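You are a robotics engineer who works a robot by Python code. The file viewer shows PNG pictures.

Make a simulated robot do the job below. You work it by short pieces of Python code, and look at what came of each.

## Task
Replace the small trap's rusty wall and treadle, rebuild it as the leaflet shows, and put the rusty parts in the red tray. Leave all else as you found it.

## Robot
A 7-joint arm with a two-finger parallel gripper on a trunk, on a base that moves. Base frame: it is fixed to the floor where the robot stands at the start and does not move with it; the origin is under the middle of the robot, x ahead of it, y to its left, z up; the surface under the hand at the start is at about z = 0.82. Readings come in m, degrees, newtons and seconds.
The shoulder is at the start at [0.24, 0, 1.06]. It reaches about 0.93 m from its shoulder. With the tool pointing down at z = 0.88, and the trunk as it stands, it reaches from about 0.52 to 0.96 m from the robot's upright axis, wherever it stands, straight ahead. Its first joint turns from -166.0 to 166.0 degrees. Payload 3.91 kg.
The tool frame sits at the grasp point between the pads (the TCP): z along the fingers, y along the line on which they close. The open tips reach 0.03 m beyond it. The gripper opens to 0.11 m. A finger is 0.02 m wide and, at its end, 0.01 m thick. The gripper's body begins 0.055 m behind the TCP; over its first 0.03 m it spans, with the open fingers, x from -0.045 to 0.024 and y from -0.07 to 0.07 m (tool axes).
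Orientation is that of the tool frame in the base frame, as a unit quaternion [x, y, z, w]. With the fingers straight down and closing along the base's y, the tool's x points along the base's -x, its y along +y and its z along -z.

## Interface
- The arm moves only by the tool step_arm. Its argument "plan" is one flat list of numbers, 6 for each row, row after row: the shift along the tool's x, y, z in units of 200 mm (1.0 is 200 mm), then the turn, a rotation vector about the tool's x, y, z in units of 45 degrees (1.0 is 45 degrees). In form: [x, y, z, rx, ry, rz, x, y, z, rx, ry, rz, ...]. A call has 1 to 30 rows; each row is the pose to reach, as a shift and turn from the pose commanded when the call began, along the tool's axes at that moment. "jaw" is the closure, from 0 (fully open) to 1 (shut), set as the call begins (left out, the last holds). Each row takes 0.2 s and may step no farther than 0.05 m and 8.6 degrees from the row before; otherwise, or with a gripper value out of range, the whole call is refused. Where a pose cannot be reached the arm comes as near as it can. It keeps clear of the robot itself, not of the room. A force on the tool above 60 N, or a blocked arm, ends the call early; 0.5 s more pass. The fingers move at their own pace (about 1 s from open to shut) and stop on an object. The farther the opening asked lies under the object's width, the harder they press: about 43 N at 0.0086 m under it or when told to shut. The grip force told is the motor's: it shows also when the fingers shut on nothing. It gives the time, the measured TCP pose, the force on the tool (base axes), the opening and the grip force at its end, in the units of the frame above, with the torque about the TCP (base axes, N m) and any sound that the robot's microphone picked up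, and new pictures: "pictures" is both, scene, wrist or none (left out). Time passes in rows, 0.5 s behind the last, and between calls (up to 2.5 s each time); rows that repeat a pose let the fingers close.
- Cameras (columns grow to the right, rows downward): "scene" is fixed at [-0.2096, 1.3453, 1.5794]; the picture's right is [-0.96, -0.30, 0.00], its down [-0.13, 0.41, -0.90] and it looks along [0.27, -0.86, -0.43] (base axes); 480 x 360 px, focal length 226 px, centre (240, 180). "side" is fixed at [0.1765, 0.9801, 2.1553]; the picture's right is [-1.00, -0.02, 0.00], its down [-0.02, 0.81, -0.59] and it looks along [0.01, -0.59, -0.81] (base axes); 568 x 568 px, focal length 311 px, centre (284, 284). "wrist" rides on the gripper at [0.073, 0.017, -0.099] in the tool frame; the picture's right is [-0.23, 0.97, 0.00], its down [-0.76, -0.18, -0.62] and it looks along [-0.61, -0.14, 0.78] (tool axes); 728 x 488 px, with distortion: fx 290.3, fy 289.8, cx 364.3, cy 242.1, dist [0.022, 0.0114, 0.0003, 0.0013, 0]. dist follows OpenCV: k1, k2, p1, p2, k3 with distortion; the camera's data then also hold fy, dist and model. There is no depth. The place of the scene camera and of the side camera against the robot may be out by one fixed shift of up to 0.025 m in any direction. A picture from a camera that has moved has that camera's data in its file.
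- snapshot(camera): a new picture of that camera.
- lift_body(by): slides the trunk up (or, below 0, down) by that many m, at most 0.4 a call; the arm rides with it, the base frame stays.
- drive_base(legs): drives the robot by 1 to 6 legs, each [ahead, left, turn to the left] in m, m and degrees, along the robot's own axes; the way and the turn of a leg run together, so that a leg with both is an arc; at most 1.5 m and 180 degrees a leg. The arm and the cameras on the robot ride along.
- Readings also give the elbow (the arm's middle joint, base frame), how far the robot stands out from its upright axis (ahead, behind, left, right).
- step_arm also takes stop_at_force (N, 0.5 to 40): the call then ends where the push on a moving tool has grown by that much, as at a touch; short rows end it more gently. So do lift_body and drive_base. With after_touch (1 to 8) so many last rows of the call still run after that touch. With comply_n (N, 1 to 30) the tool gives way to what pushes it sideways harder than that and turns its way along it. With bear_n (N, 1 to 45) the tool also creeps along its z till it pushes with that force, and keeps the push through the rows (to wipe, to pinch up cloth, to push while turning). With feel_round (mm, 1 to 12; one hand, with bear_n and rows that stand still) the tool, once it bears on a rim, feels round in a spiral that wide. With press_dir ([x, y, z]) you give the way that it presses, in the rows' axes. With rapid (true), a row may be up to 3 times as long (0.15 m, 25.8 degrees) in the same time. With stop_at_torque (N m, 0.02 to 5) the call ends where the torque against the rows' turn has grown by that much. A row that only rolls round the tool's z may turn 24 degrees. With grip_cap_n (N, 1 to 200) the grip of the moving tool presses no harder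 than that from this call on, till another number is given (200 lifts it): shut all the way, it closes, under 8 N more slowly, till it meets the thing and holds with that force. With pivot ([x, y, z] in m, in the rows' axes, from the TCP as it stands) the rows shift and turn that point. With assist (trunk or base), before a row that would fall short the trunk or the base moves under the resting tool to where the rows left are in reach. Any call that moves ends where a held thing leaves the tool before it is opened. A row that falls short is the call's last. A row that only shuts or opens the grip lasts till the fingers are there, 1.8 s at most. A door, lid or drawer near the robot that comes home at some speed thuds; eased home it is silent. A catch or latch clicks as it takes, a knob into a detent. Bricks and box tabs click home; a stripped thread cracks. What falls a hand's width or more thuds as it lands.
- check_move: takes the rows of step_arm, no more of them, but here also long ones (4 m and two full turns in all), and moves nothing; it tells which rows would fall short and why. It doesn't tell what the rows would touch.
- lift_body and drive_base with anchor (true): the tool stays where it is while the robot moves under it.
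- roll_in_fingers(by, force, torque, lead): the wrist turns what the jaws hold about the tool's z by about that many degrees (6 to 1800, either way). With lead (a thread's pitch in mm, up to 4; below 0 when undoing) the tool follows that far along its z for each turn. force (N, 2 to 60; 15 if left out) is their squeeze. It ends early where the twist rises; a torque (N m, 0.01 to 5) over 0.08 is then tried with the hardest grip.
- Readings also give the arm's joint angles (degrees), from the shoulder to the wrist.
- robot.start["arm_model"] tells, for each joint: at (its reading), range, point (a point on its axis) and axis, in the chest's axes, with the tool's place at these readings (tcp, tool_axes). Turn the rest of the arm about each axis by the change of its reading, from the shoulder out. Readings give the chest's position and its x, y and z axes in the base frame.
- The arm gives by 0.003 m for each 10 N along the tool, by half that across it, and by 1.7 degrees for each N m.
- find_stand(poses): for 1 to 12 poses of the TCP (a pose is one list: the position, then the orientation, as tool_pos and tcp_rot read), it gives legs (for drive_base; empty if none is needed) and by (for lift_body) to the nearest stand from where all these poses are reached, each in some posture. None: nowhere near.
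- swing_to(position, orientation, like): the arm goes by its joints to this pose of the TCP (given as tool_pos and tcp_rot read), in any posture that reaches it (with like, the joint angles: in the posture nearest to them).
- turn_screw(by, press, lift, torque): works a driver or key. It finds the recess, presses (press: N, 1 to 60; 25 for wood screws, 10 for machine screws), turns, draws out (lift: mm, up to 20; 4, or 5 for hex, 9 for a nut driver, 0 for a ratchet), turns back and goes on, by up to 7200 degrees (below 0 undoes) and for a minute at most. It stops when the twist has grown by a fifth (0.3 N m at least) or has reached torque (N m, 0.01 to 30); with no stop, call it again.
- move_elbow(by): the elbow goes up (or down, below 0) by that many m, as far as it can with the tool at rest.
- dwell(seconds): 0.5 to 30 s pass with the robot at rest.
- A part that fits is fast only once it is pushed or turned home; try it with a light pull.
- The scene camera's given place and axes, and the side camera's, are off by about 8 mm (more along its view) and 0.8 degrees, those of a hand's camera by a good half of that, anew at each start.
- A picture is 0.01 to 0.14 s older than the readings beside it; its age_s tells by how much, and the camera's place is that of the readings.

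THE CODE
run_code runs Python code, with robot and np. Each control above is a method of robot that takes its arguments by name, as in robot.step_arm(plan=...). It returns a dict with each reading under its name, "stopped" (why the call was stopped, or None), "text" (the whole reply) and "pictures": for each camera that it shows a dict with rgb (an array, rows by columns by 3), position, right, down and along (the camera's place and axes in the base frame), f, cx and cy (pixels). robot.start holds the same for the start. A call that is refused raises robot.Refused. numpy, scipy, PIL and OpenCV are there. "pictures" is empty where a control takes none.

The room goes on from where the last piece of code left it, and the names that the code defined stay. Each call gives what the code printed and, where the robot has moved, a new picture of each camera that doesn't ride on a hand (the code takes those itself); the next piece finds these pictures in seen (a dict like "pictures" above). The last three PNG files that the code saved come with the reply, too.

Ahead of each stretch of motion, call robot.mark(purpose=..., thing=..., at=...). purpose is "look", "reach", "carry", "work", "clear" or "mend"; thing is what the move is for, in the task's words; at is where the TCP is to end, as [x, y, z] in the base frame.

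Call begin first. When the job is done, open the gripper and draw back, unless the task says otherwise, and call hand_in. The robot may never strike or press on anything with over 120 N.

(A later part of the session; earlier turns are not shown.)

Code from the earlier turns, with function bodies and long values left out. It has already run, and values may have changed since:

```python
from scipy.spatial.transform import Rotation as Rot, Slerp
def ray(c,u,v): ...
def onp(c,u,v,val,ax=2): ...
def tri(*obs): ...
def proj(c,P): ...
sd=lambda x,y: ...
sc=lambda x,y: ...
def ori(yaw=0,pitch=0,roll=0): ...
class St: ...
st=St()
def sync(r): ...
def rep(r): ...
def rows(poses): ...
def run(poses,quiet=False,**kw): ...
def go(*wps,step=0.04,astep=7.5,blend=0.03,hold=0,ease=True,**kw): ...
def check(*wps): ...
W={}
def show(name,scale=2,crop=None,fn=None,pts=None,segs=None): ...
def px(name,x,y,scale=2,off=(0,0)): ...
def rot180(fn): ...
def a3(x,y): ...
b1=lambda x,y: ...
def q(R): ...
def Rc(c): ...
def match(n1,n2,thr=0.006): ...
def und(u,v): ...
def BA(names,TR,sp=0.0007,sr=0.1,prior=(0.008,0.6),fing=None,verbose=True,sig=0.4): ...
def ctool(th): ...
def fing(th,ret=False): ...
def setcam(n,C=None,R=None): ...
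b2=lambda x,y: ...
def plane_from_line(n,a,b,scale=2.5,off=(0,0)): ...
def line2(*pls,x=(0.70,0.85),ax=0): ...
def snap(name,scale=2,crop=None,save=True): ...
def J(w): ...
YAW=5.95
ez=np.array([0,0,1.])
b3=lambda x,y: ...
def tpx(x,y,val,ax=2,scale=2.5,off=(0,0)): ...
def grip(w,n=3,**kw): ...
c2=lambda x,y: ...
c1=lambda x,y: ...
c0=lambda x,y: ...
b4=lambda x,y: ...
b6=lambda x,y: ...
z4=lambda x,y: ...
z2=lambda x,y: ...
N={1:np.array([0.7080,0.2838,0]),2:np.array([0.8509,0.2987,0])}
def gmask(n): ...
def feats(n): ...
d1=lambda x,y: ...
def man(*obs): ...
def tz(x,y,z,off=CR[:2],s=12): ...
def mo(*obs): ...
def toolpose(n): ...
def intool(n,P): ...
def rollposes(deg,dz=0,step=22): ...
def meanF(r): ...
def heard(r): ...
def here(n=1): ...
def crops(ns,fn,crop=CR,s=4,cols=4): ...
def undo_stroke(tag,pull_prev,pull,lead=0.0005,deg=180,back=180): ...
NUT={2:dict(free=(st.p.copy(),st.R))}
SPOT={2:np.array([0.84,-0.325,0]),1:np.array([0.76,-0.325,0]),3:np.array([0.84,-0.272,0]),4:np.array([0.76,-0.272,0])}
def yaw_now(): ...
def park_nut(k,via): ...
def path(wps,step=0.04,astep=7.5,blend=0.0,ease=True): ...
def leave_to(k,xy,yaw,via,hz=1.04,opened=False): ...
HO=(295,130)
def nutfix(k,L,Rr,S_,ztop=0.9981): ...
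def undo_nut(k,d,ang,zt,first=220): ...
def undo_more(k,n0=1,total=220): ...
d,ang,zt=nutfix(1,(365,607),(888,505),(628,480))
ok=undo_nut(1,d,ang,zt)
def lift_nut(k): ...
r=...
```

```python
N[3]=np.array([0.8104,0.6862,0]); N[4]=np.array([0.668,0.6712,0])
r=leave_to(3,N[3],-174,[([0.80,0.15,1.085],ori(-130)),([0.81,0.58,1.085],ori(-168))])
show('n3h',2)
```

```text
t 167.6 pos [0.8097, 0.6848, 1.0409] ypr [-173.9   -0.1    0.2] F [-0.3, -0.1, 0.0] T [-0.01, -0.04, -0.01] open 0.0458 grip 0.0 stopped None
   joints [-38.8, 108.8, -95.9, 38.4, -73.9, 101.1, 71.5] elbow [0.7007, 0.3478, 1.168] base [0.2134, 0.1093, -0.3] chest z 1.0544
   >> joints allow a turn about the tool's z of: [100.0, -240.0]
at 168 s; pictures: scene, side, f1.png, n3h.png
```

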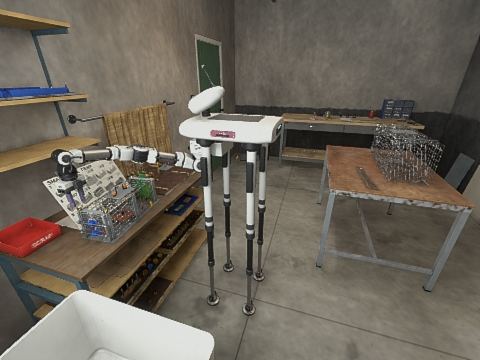

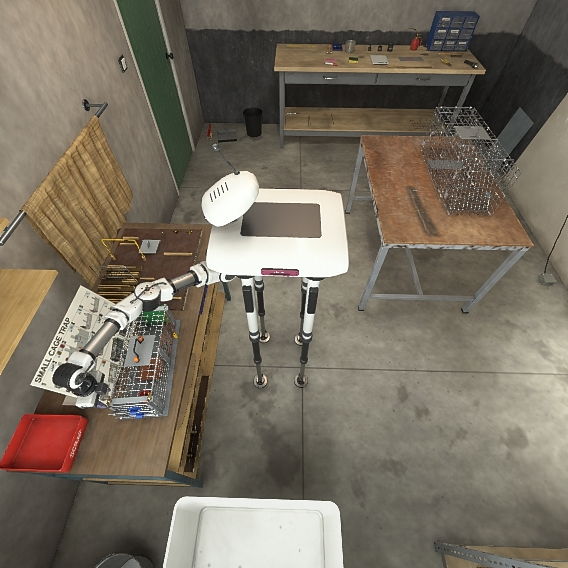

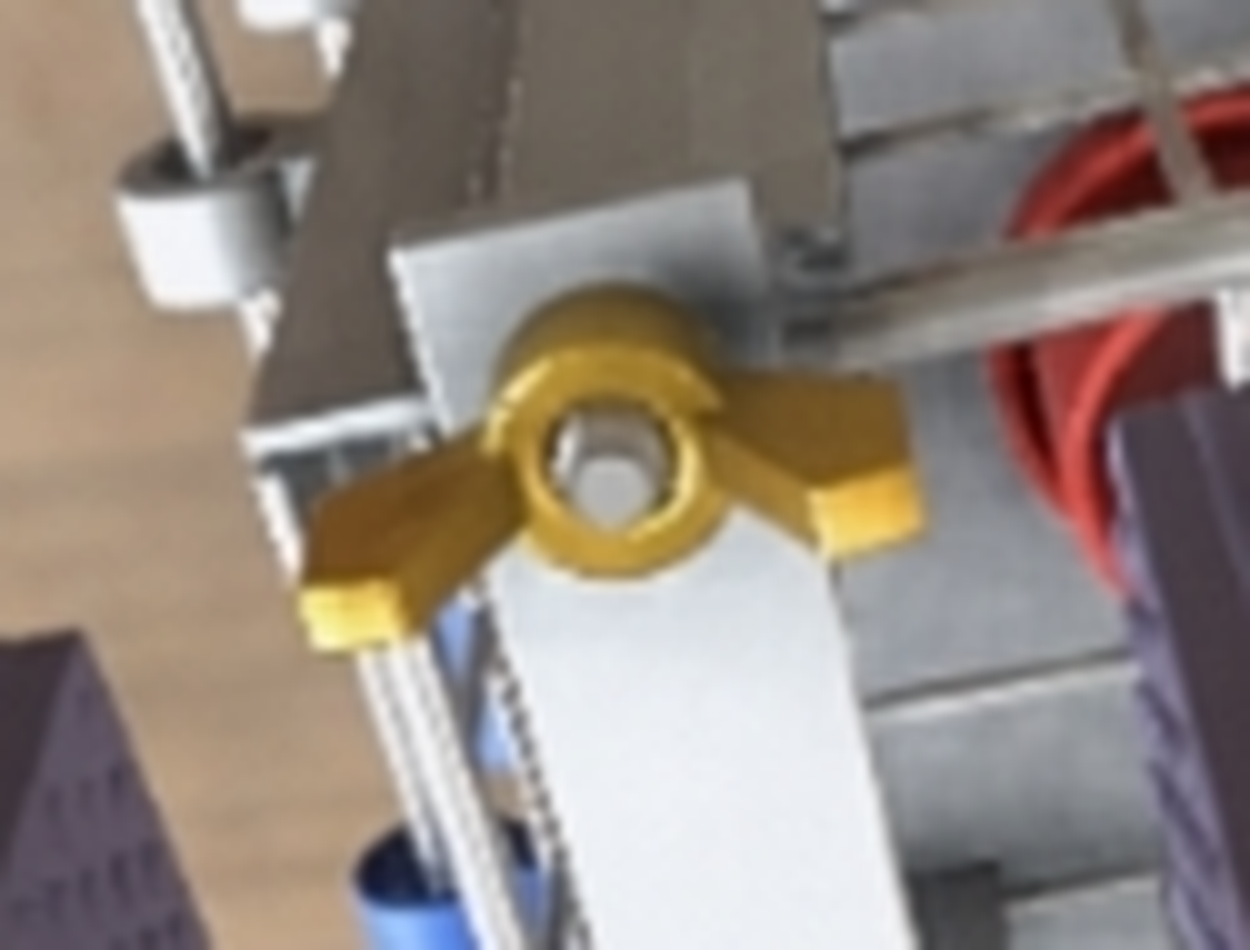

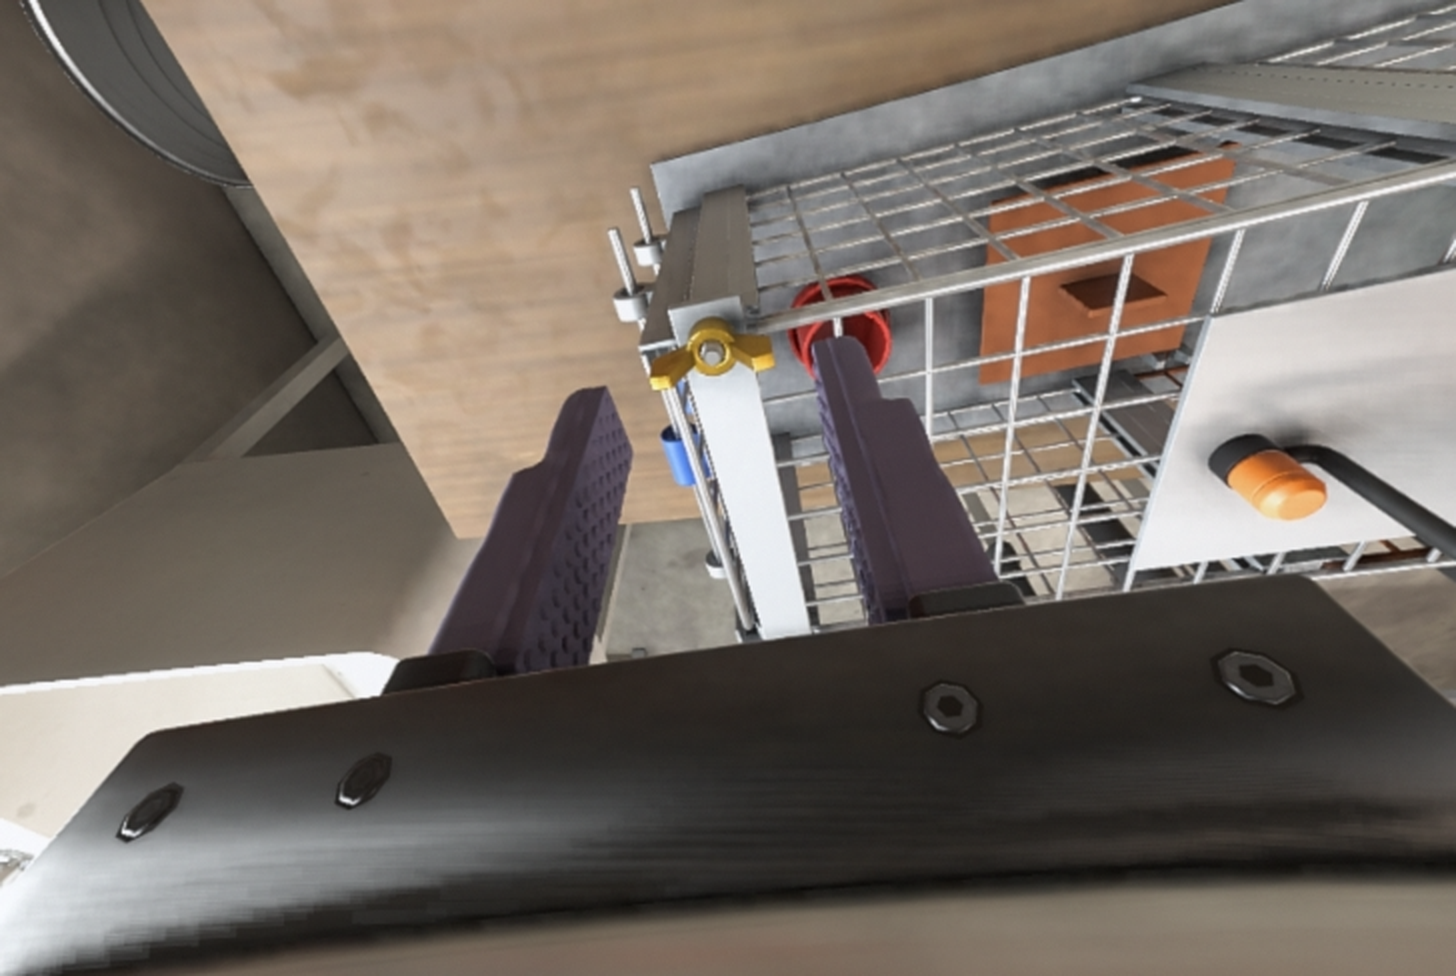

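```python
d,ang,zt=nutfix(3,(353,616),(868,513),(610,489))
ok=undo_nut(3,d,ang,zt)
if ok and np.linalg.norm(st.r['ft_force'][:2])<9: undo_more(3)
```

```text
zt 1.0402917200412505 wing mid [-0.0001 -0.0016  0.0422] span 0.026643198466850235 stud [-0.0003 -0.0016  0.0509] ang 0.30930303683889987
grip [0.8121, 0.6861, 1.0191] [0.1, -2.9, 0.9] 0.0304
first [0.8092, 0.6849, 1.0184] [-4.4, -7.0, -0.4] -146.4
u3_1 t 179.0 z 1.0174 [0.8089, 0.6853, 1.0178] F [-4.98 -5.07 -0.05] Tz -0.07 open 0.0308 None []
u3_2 t 185.1 z 1.0179 [0.8098, 0.6846, 1.0196] F [-4.56 -6.27 -0.22] Tz -0.03 open 0.0305 None []
u3_3 t 191.3 z 1.0184 [0.8092, 0.6848, 1.0209] F [-4.12 -6.08  1.32] Tz -0.07 open 0.0309 None []
u3_4 t 197.8 z 1.0189 [0.8092, 0.6841, 1.0205] F [-6.17 -6.24 -0.14] Tz -0.06 open 0.0305 None []
u3_5 t 204.1 z 1.0194 [0.808, 0.6849, 1.0228] F [-6.65 -6.83 -0.26] Tz -0.04 open 0.0306 None []
u3_6 t 210.4 z 1.0199 [0.8095, 0.685, 1.0222] F [-4.49 -5.74  0.11] Tz -0.01 open 0.0306 None []
u3_7 t 216.6 z 1.0224 [0.8094, 0.6864, 1.024] F [-4.16 -3.46 -0.71] Tz -0.02 open 0.0308 None []
free at 1480
at 217 s; pictures: scene, side, f1.png
```

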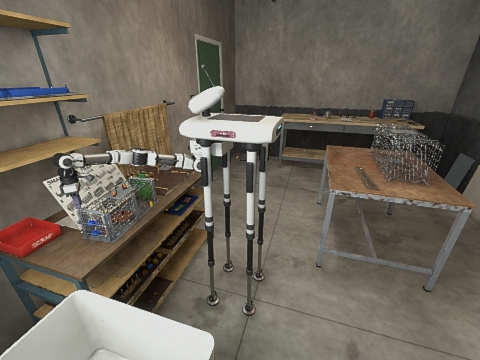

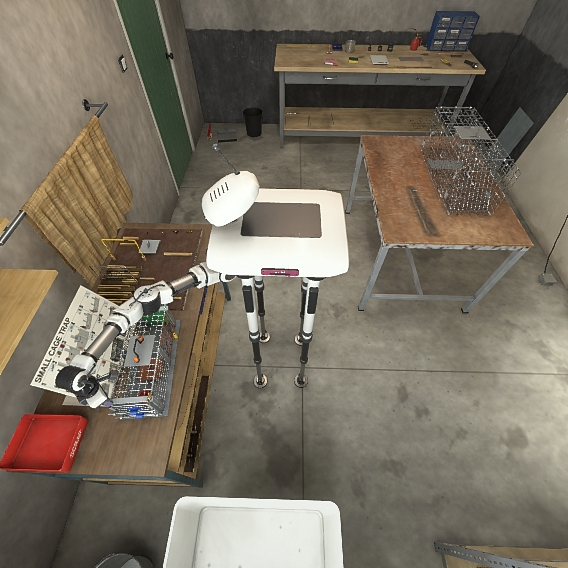

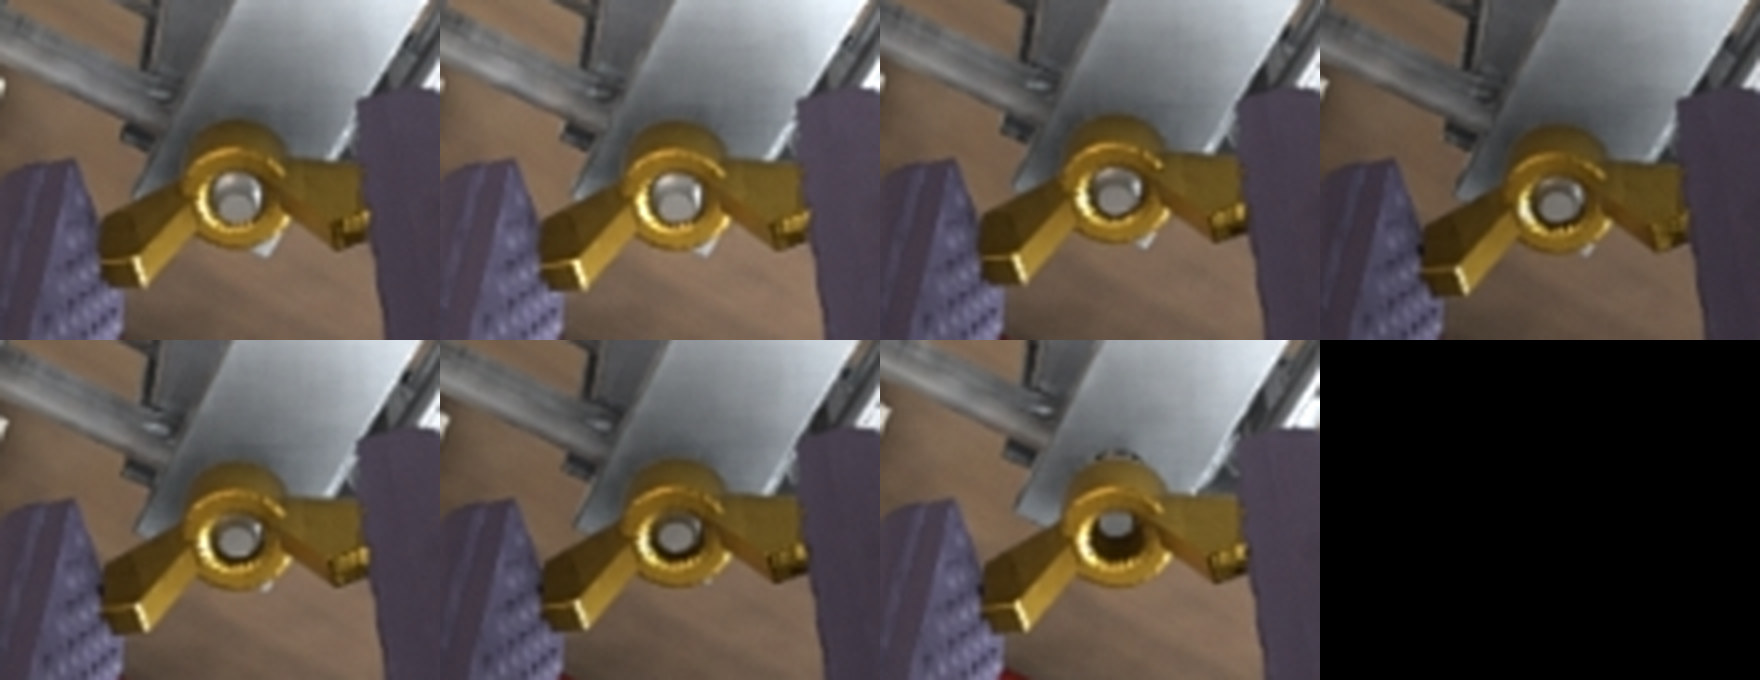

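```python
r=lift_nut(3)
if not r['stopped']:
    r=park_nut(3,[([0.812,0.66,1.085],ori(42)),([0.835,0.20,1.08],ori(-30))])
    crops(['n3up','n3park'],'f2.png',s=6)
    if r['stopped'] and abs(r['tool_pos'][2]-0.868)<0.003:
        r=leave_to(4,N[4],-174,[([0.76,0.12,1.085],ori(-130)),([0.68,0.57,1.085],ori(-168))])
        show('n4h',2)
```

```text
t 217.6 pos [0.8114, 0.6871, 1.0373] ypr [45.8  0.1 -0.3] F [-0.6, -0.3, -0.4] T [-0.05, 0.02, 0.01] open 0.0308 grip 43.4 stopped None
   joints [-39.0, 105.4, -87.4, 38.0, -82.7, 103.7, -147.9] elbow [0.7041, 0.3549, 1.151] base [0.2134, 0.1093, -0.3] chest z 1.0544
   >> joints allow a turn about the tool's z of: [320.0, -20.0]
END OFF by 0.0093
t 225.0 pos [0.8398, -0.2728, 0.8693] ypr [-90.1  -0.    0.2] F [-0.7, 0.2, 0.0] T [-0.01, 0.02, 0.02] open 0.0308 grip 43.2 stopped stopped in row 7: the force on the tool changed by as much as was asked; the commanded pose now lies on the row's line, as far along as the tool got
   joints [91.8, 92.2, -89.0, 94.3, -87.8, 90.7, -87.6] elbow [0.4797, -0.2521, 1.0659] base [0.2134, 0.1093, -0.3] chest z 1.0528
   >> joints allow a turn about the tool's z of: [260.0, -80.0]
   >> stopped in row 7: the force on the tool changed by as much as was asked; the commanded pose now lies on the row's line, as far along as the tool got
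t 231.5 pos [0.6671, 0.6722, 1.0413] ypr [-174.2    0.2   -0. ] F [0.2, -0.2, 0.4] T [-0.03, 0.0, -0.01] open 0.0458 grip 0.0 stopped None
   joints [-32.9, 110.9, -88.8, 69.3, -70.7, 98.3, 97.9] elbow [0.7203, 0.3208, 1.1808] base [0.2134, 0.1093, -0.3] chest z 1.052
   >> joints allow a turn about the tool's z of: [80.0, -270.0]
at 231 s; pictures: scene, side, f2.png, f1.png, n4h.png
```

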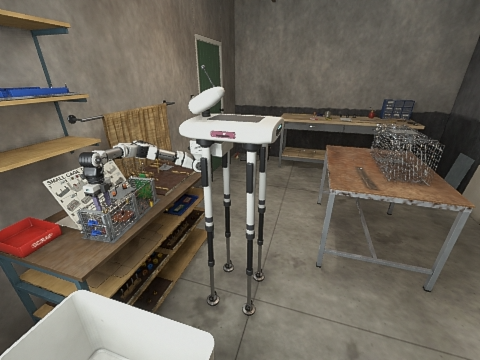

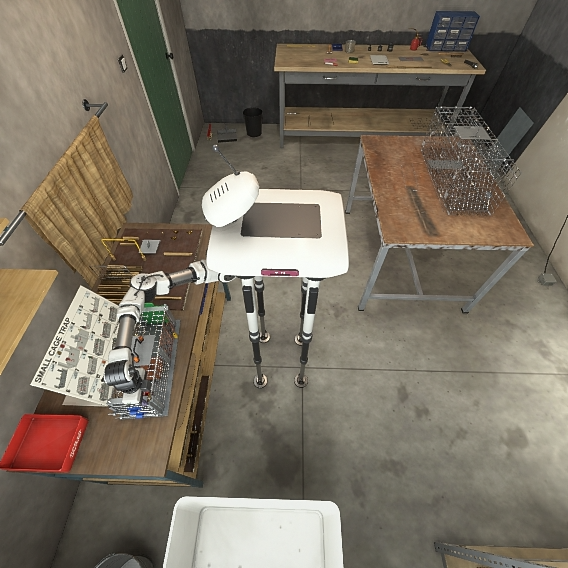

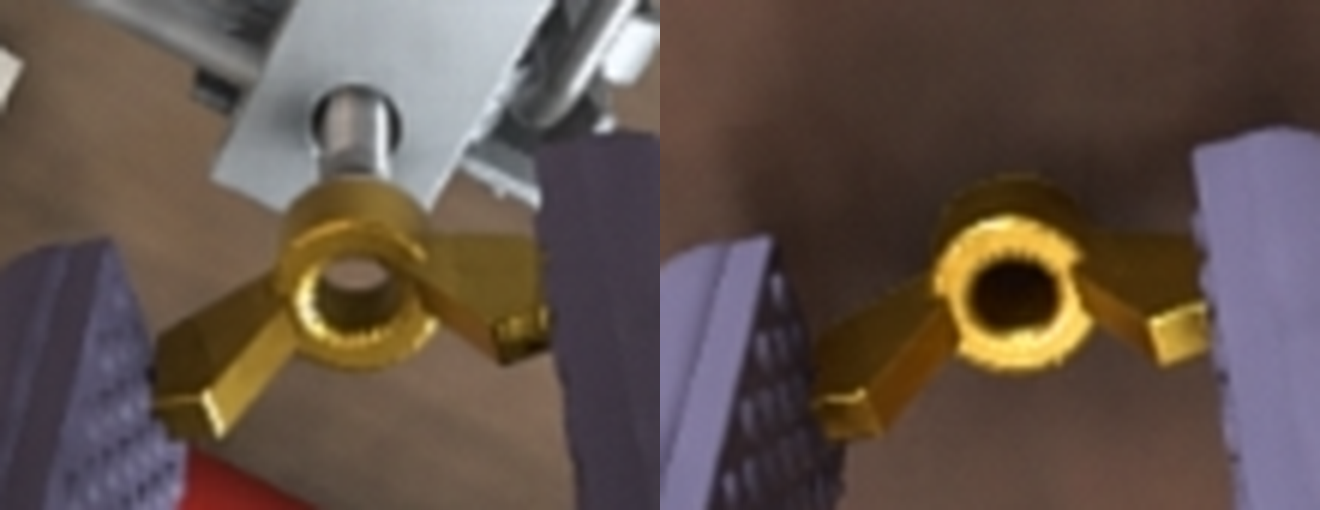

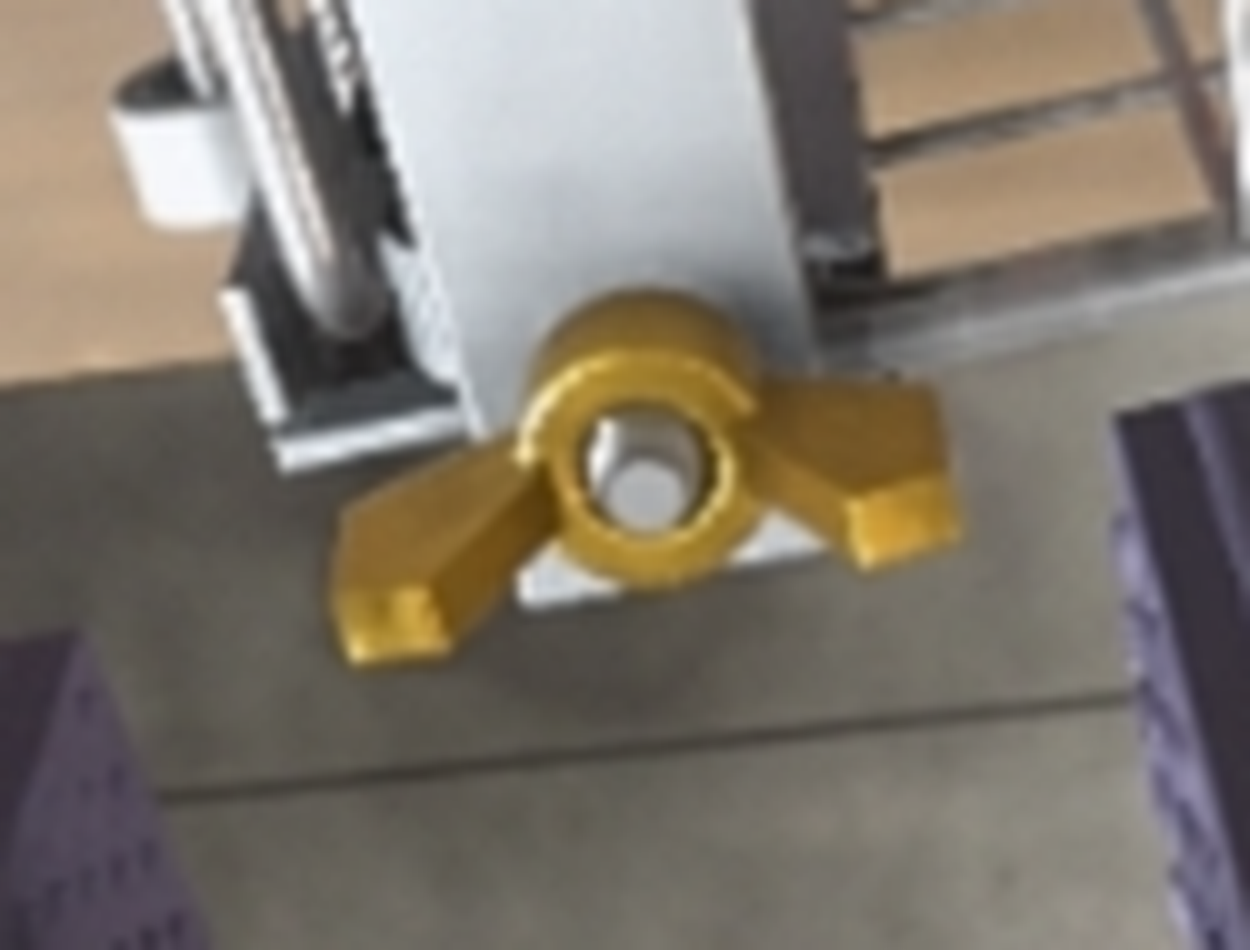

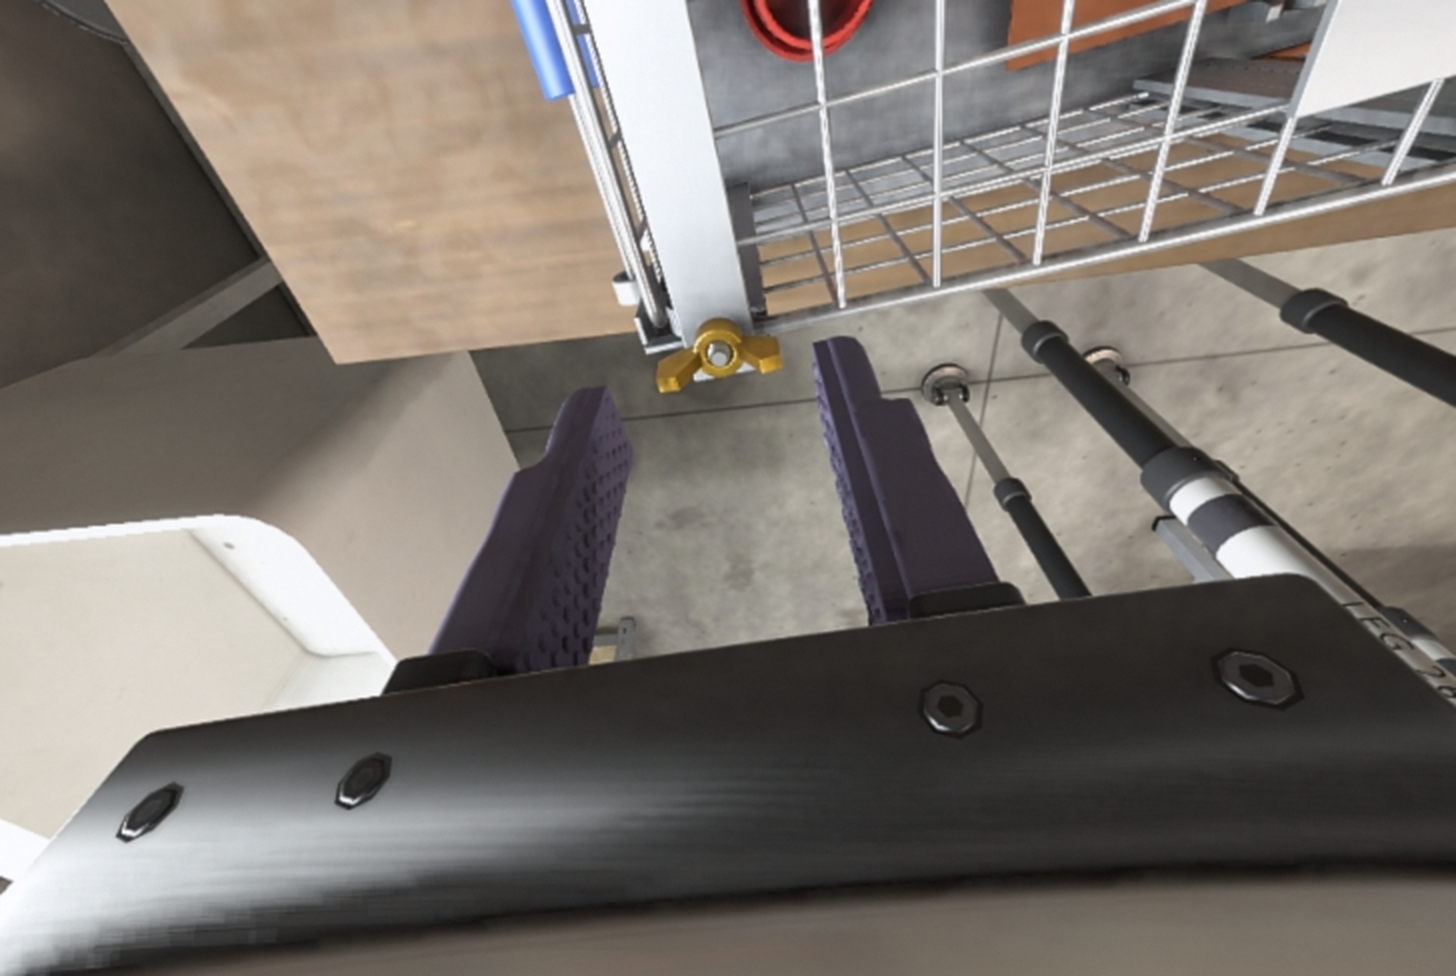

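```python
def rollposes(deg,dz=0,step=22,dxy=(0,0)):
    n=int(np.ceil(abs(deg)/step)); w=np.ones(n)
    if n>=5:
        n+=1; w=np.ones(n); w[0]=.55; w[-1]=.55
    f=np.cumsum(w)/w.sum(); d=np.array([dxy[0],dxy[1],dz])
    return [(st.p+d*k, st.R*Rot.from_euler('z',-deg*k,degrees=True)) for k in f]
def trim():
    F=meanF(st.r)[:2]
    return F*0.00007 if np.linalg.norm(F)>3 else np.zeros(2)
def undo_stroke(tag,pull_prev,pull,lead=0.0005,deg=180,back=180):
    run(here()+rollposes(-back,-pull_prev,step=23,dxy=trim()),quiet=True,jaw=J(0.043))
    ps=rollposes(deg,lead*deg/180+pull,step=23)
    r=run(here()+ps+[ps[-1]]*(2 if pull else 0),quiet=True,jaw=1.0)
    snap(tag,save=False)
    F=meanF(r); print(tag,'t',r['t'],'z',round(st.p[2],4),r['tool_pos'],'F',F,'Tz',r['ft_torque'][2],'open',r['opening'],r['stopped'],heard(r))
    return F,r
d,ang,zt=nutfix(4,(392,626),(903,521),(646,494))
ok=undo_nut(4,d,ang,zt)
if ok and np.linalg.norm(st.r['ft_force'][:2])<10: undo_more(4)
```

```text
zt 1.0405255465573617 wing mid [-0.0012  0.0001  0.0424] span 0.026535916275475534 stud [-0.0011  0.0001  0.0511] ang -0.06297805252435486
grip [0.6683, 0.6718, 1.0175] [0.3, 1.6, -0.2] 0.0306
first [0.6671, 0.6718, 1.0167] [-2.7, 1.8, 1.0] -119.7
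u4_1 t 243.1 z 1.0172 [0.6659, 0.6709, 1.0177] F [-2.6 -1.4 -0.7] Tz -0.03 open 0.0306 None []
u4_2 t 249.1 z 1.0177 [0.6665, 0.6719, 1.0185] F [ 1.6 -0.2 -0.1] Tz 0.0 open 0.0306 None []
u4_3 t 254.8 z 1.0182 [0.6678, 0.6715, 1.0196] F [2.2 1.6 0.3] Tz -0.04 open 0.0308 None []
u4_4 t 260.6 z 1.0187 [0.6676, 0.6712, 1.0201] F [0.4 0.7 0. ] Tz -0.07 open 0.0307 None []
u4_5 t 266.4 z 1.0192 [0.667, 0.6709, 1.02] F [ 2.5  2.4 -0.5] Tz -0.01 open 0.0305 None []
u4_6 t 272.0 z 1.0197 [0.6674, 0.671, 1.0196] F [-0.1  0.   0.4] Tz -0.03 open 0.0305 None []
u4_7 t 278.1 z 1.0222 [0.6665, 0.6712, 1.0247] F [-0.05  0.07 -0.33] Tz -0.01 open 0.0307 None []
free at 1480
at 278 s; pictures: scene, side, f1.png
```

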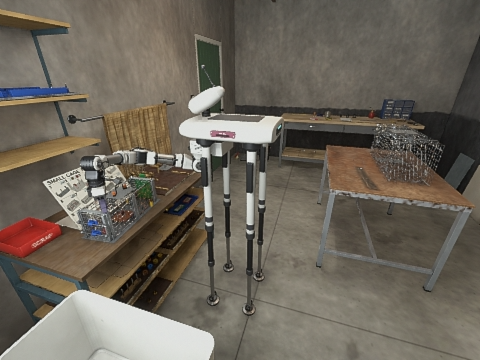

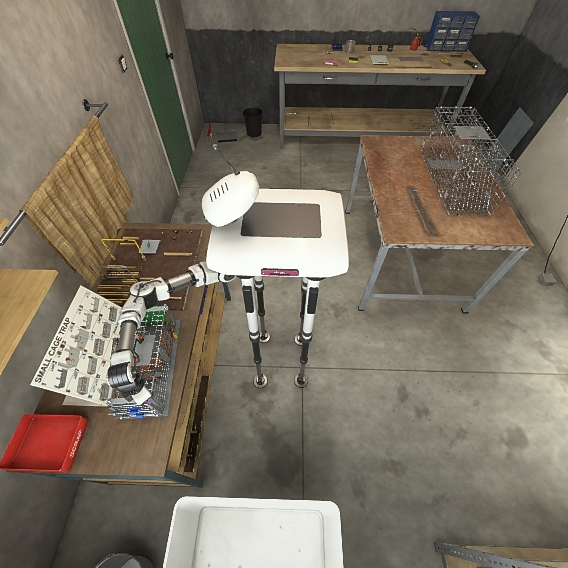

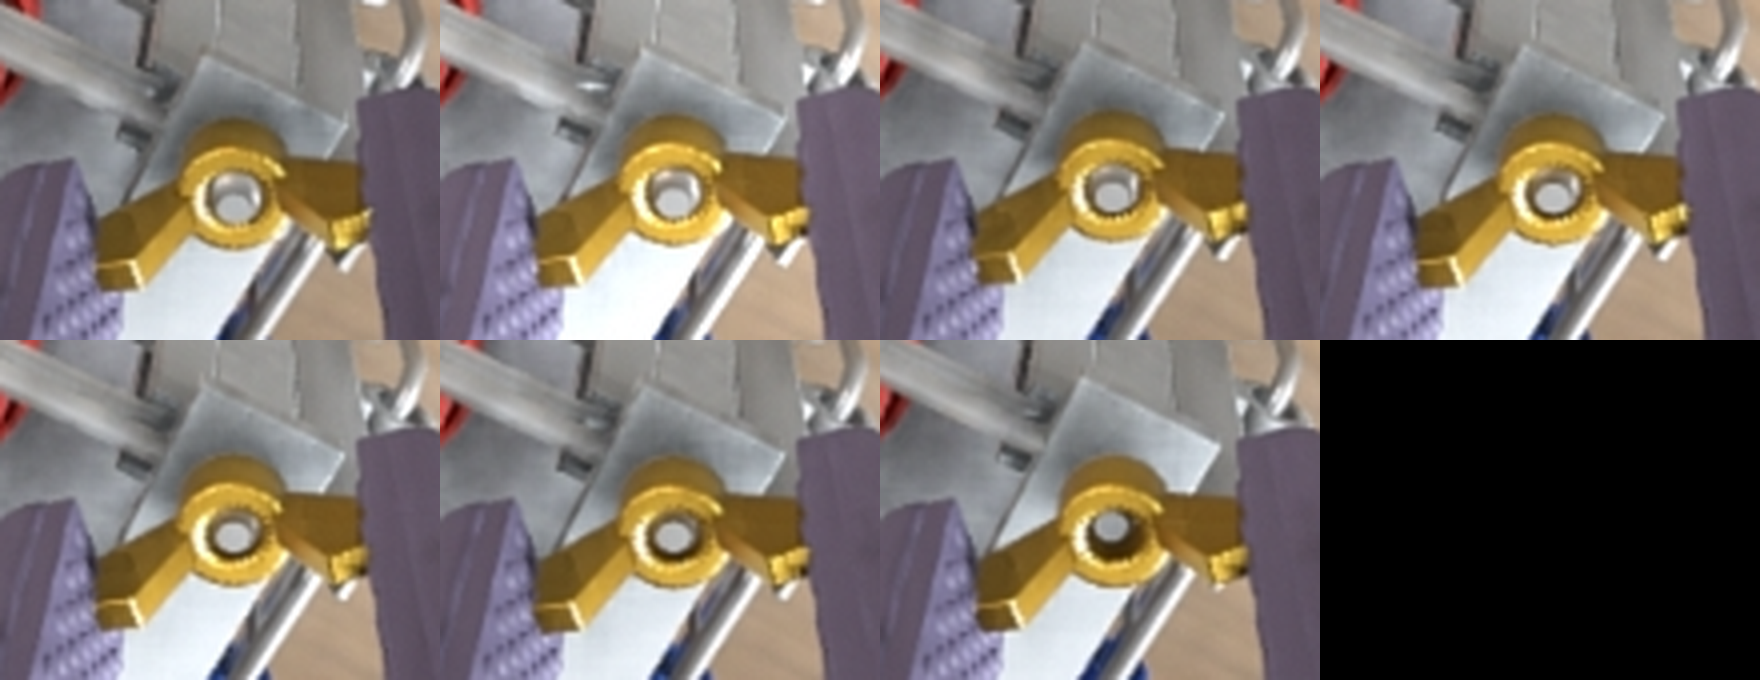

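```python
r=lift_nut(4)
if not r['stopped']:
    r=park_nut(4,[([0.670,0.65,1.085],ori(42)),([0.72,0.20,1.08],ori(-30))])
    crops(['n4up','n4park'],'f2.png',s=6)
pl=[plane_from_line('b1',(880,599),(1030,559)),plane_from_line('b2',(1450,439),(1690,391)),plane_from_line('d1',(200,862),(315,849))]
print(line2(*pl,x=(0.46,0.51),ax=1))
print('caps',tri(b1(803,576),b3(1380,533),d1(457,752)),tri(b1(1111,487),b2(1720,312),d1(183,800)))
C0=(N[1]+N[2]+N[3]+N[4])/4; print(C0)
```

```text
t 279.1 pos [0.6674, 0.6724, 1.0352] ypr [45.9 -0.1  0.2] F [-0.3, 0.5, -0.6] T [0.02, -0.02, -0.01] open 0.0307 grip 42.9 stopped None
   joints [-33.3, 104.0, -79.9, 70.0, -79.9, 104.0, -120.4] elbow [0.7269, 0.3247, 1.1463] base [0.2134, 0.1093, -0.3] chest z 1.0543
   >> joints allow a turn about the tool's z of: [300.0, -50.0]
END OFF by 0.0091
t 286.5 pos [0.7602, -0.2707, 0.869] ypr [-90.    0.2  -0.2] F [-0.4, 0.3, 1.0] T [-0.01, 0.01, 0.03] open 0.0307 grip 42.8 stopped stopped in row 7: the force on the tool changed by as much as was asked; the commanded pose now lies on the row's line, as far along as the tool got
   joints [104.4, 92.5, -89.0, 106.6, -87.5, 90.5, -87.9] elbow [0.4014, -0.2477, 1.0736] base [0.2134, 0.1093, -0.3] chest z 1.0538
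   >> joints allow a turn about the tool's z of: [260.0, -80.0]
   >> stopped in row 7: the force on the tool changed by as much as was asked; the commanded pose now lies on the row's line, as far along as the tool got
[array([0.7616, 0.46  , 1.0309]), array([0.7577, 0.51  , 1.0294])]
caps (array([0.7637, 0.4401, 1.0024]), [0.0002, 0.0001, 0.0003]) (array([0.754 , 0.5298, 1.0039]), [0.0007, 0.0007, 0.0005])
[0.7592 0.4847 0.    ]
at 287 s; pictures: scene, side, f2.png
```

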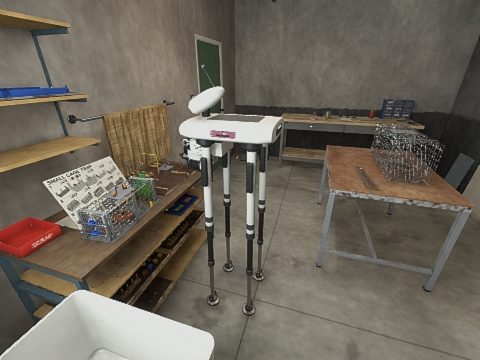

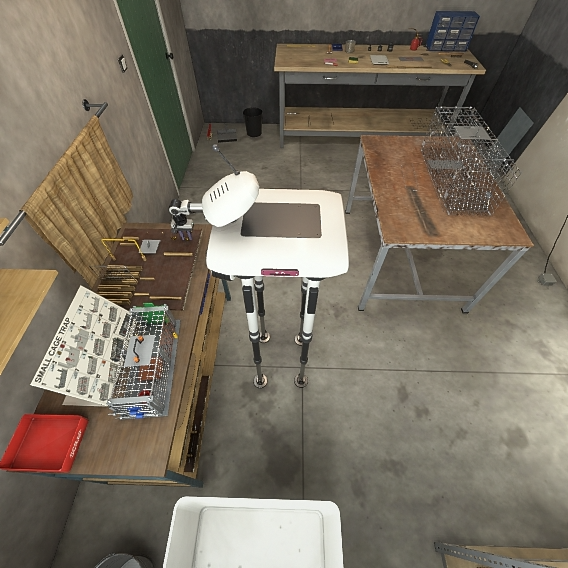

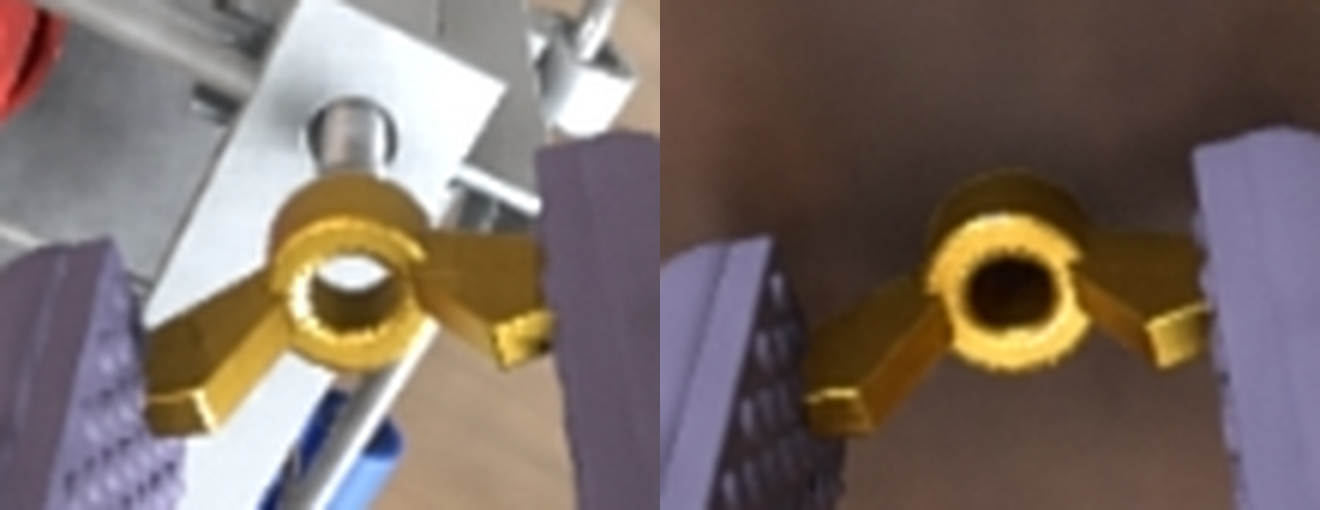

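```python
robot.mark(purpose='clear',thing='wing nut',at=[0.76,-0.271,0.93])
grip(0.046,n=1,quiet=True)
robot.mark(purpose='reach',thing='roof handle',at=[0.759,0.485,1.042])
RH=ori(YAW-90)
r=go((st.p+ez*0.06,None),([0.765,0.15,1.10],RH),(C0+[0.003,-0.03,1.105],RH),(C0+ez*1.09,RH),blend=0.05,step=0.045)
snap('r1',2.5)
```

```text
t 292.0 pos [0.7583, 0.4852, 1.0917] ypr [-84.4  -0.   -0.2] F [0.3, 0.0, 0.0] T [-0.03, 0.01, -0.01] open 0.0456 grip 0.0 stopped None
   joints [1.7, 116.1, -76.9, 94.2, -62.3, 99.8, 2.1] elbow [0.7797, 0.1345, 1.219] base [0.2134, 0.1093, -0.3] chest z 1.0524
   >> joints allow a turn about the tool's z of: [170.0, -180.0]
at 292 s; pictures: scene, side, r1.png
```

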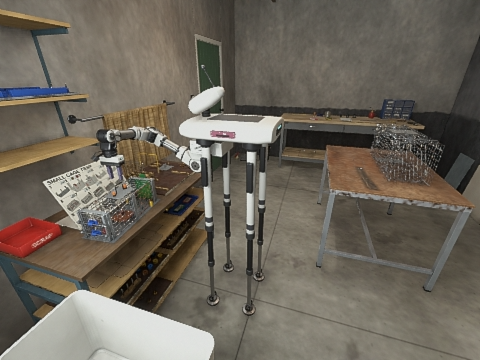

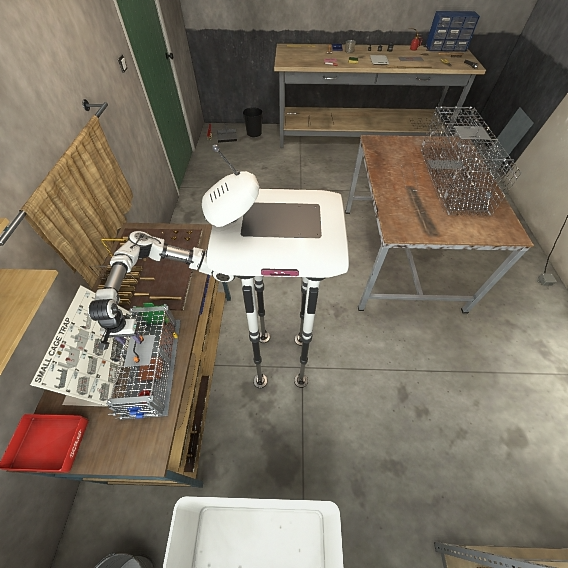

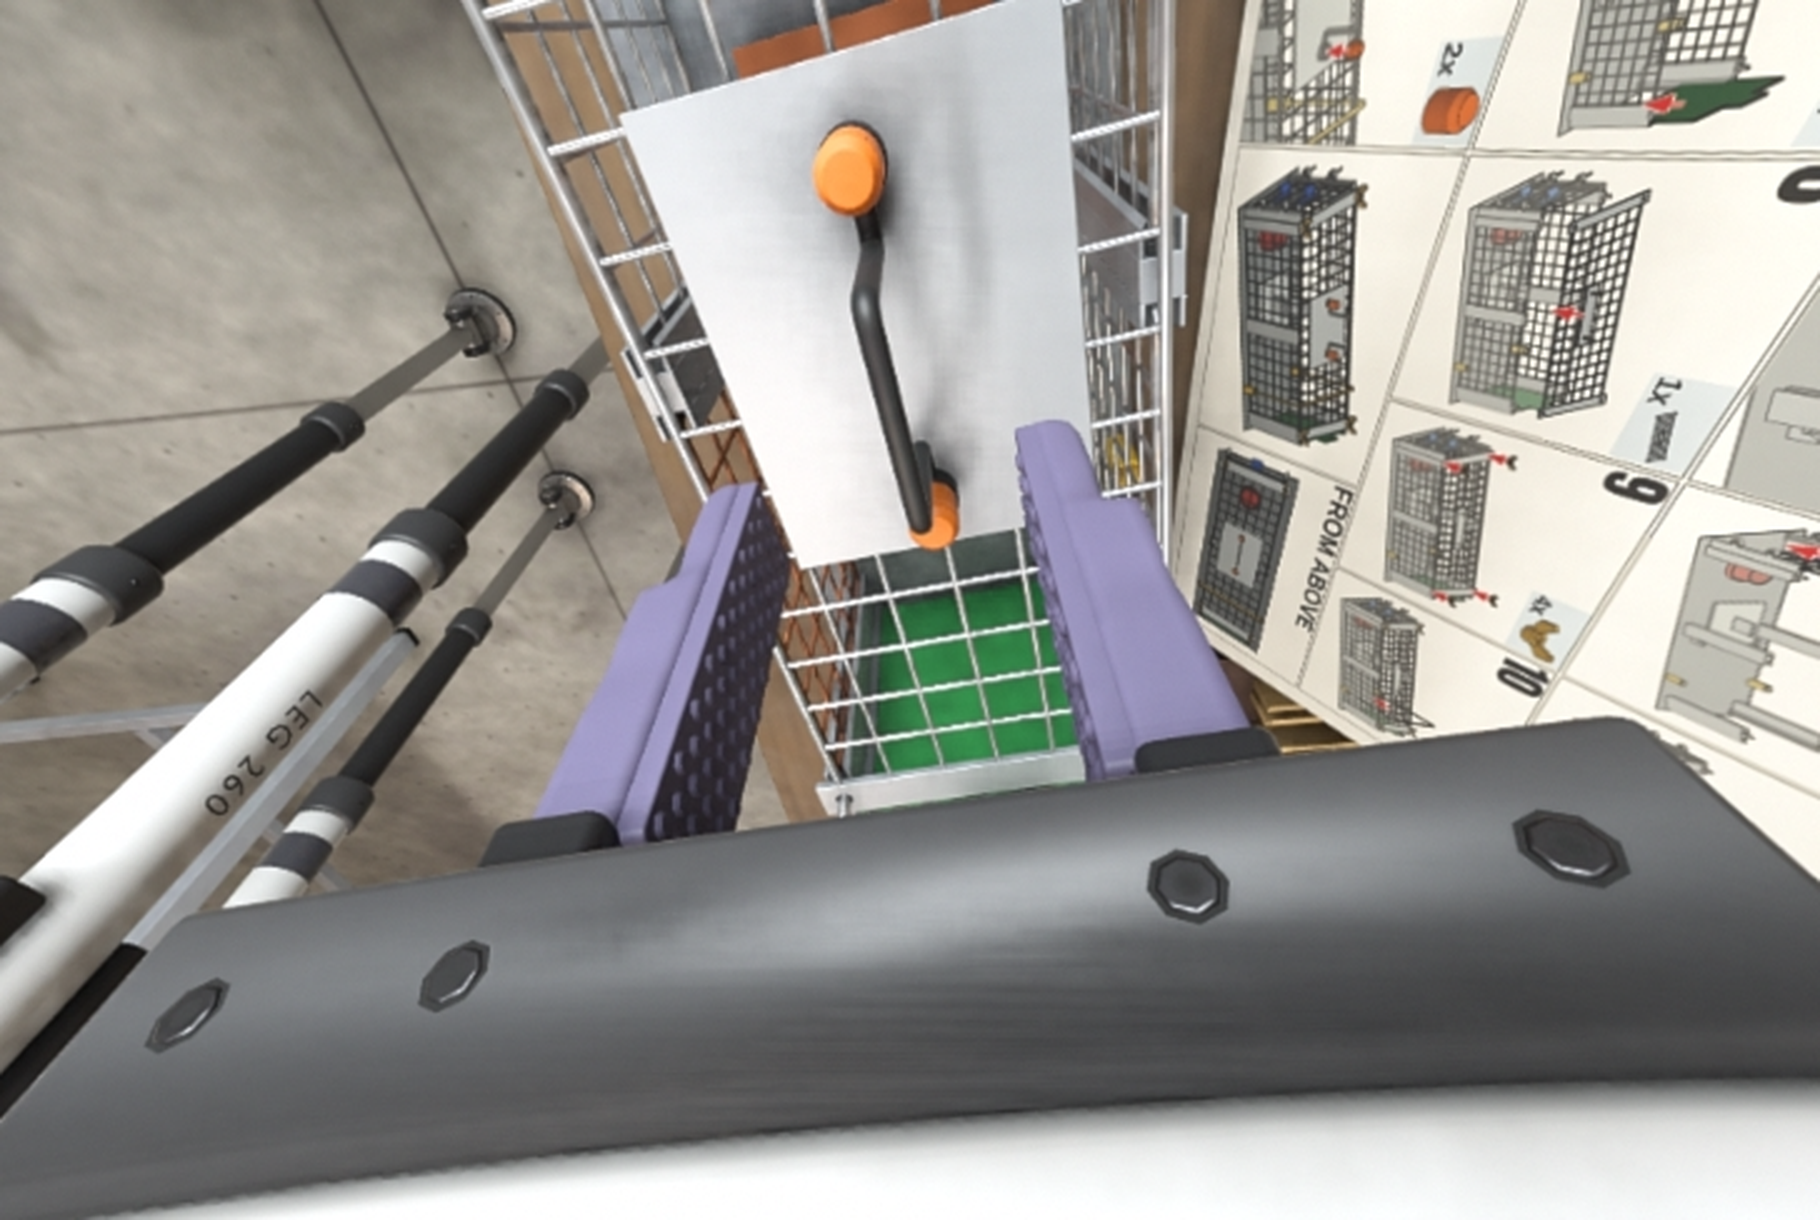

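```python
a,b=tpx(866,310,0.0612),tpx(917,510,0.0612); print(a,b)
c1_,c2_=tpx(846,178,0.088),tpx(934,533,0.088); print(c1_,c2_)
d=np.array([(c1_[0]+c2_[0])/2,(a[1]+b[1])/2-0.0002,0]); print(d)
p=st.p+st.R.apply(np.clip(d,-0.002,0.002)); p[2]=1.042
go((p,None),jaw=J(0.025),step=0.02,quiet=True)
robot.mark(purpose='work',thing='roof',at=[float(p[0]),float(p[1]),1.06])
r=grip(0,n=2); snap('r2',2)
ROOF0=(st.p.copy(),st.R)
```

```text
[ 0.0248 -0.0006  0.0612] [-0.0228 -0.0005  0.0612]
[ 0.0441 -0.001   0.088 ] [-0.0473 -0.0006  0.088 ]
[-0.0016 -0.0008  0.    ]
t 294.1 pos [0.7594, 0.4823, 1.0446] ypr [-84.1  -0.2   0.1] F [0.3, -0.1, 0.3] T [0.01, 0.03, -0.04] open 0.0046 grip 43.1 stopped None
   joints [3.0, 113.0, -79.8, 99.5, -65.6, 95.4, 3.6] elbow [0.7862, 0.1232, 1.1986] base [0.2134, 0.1093, -0.3] chest z 1.0524
   >> mean force: [-0.2, -0.01, 0.12]
   >> joints allow a turn about the tool's z of: [170.0, -180.0]
at 294 s; pictures: scene, side, r2.png
```

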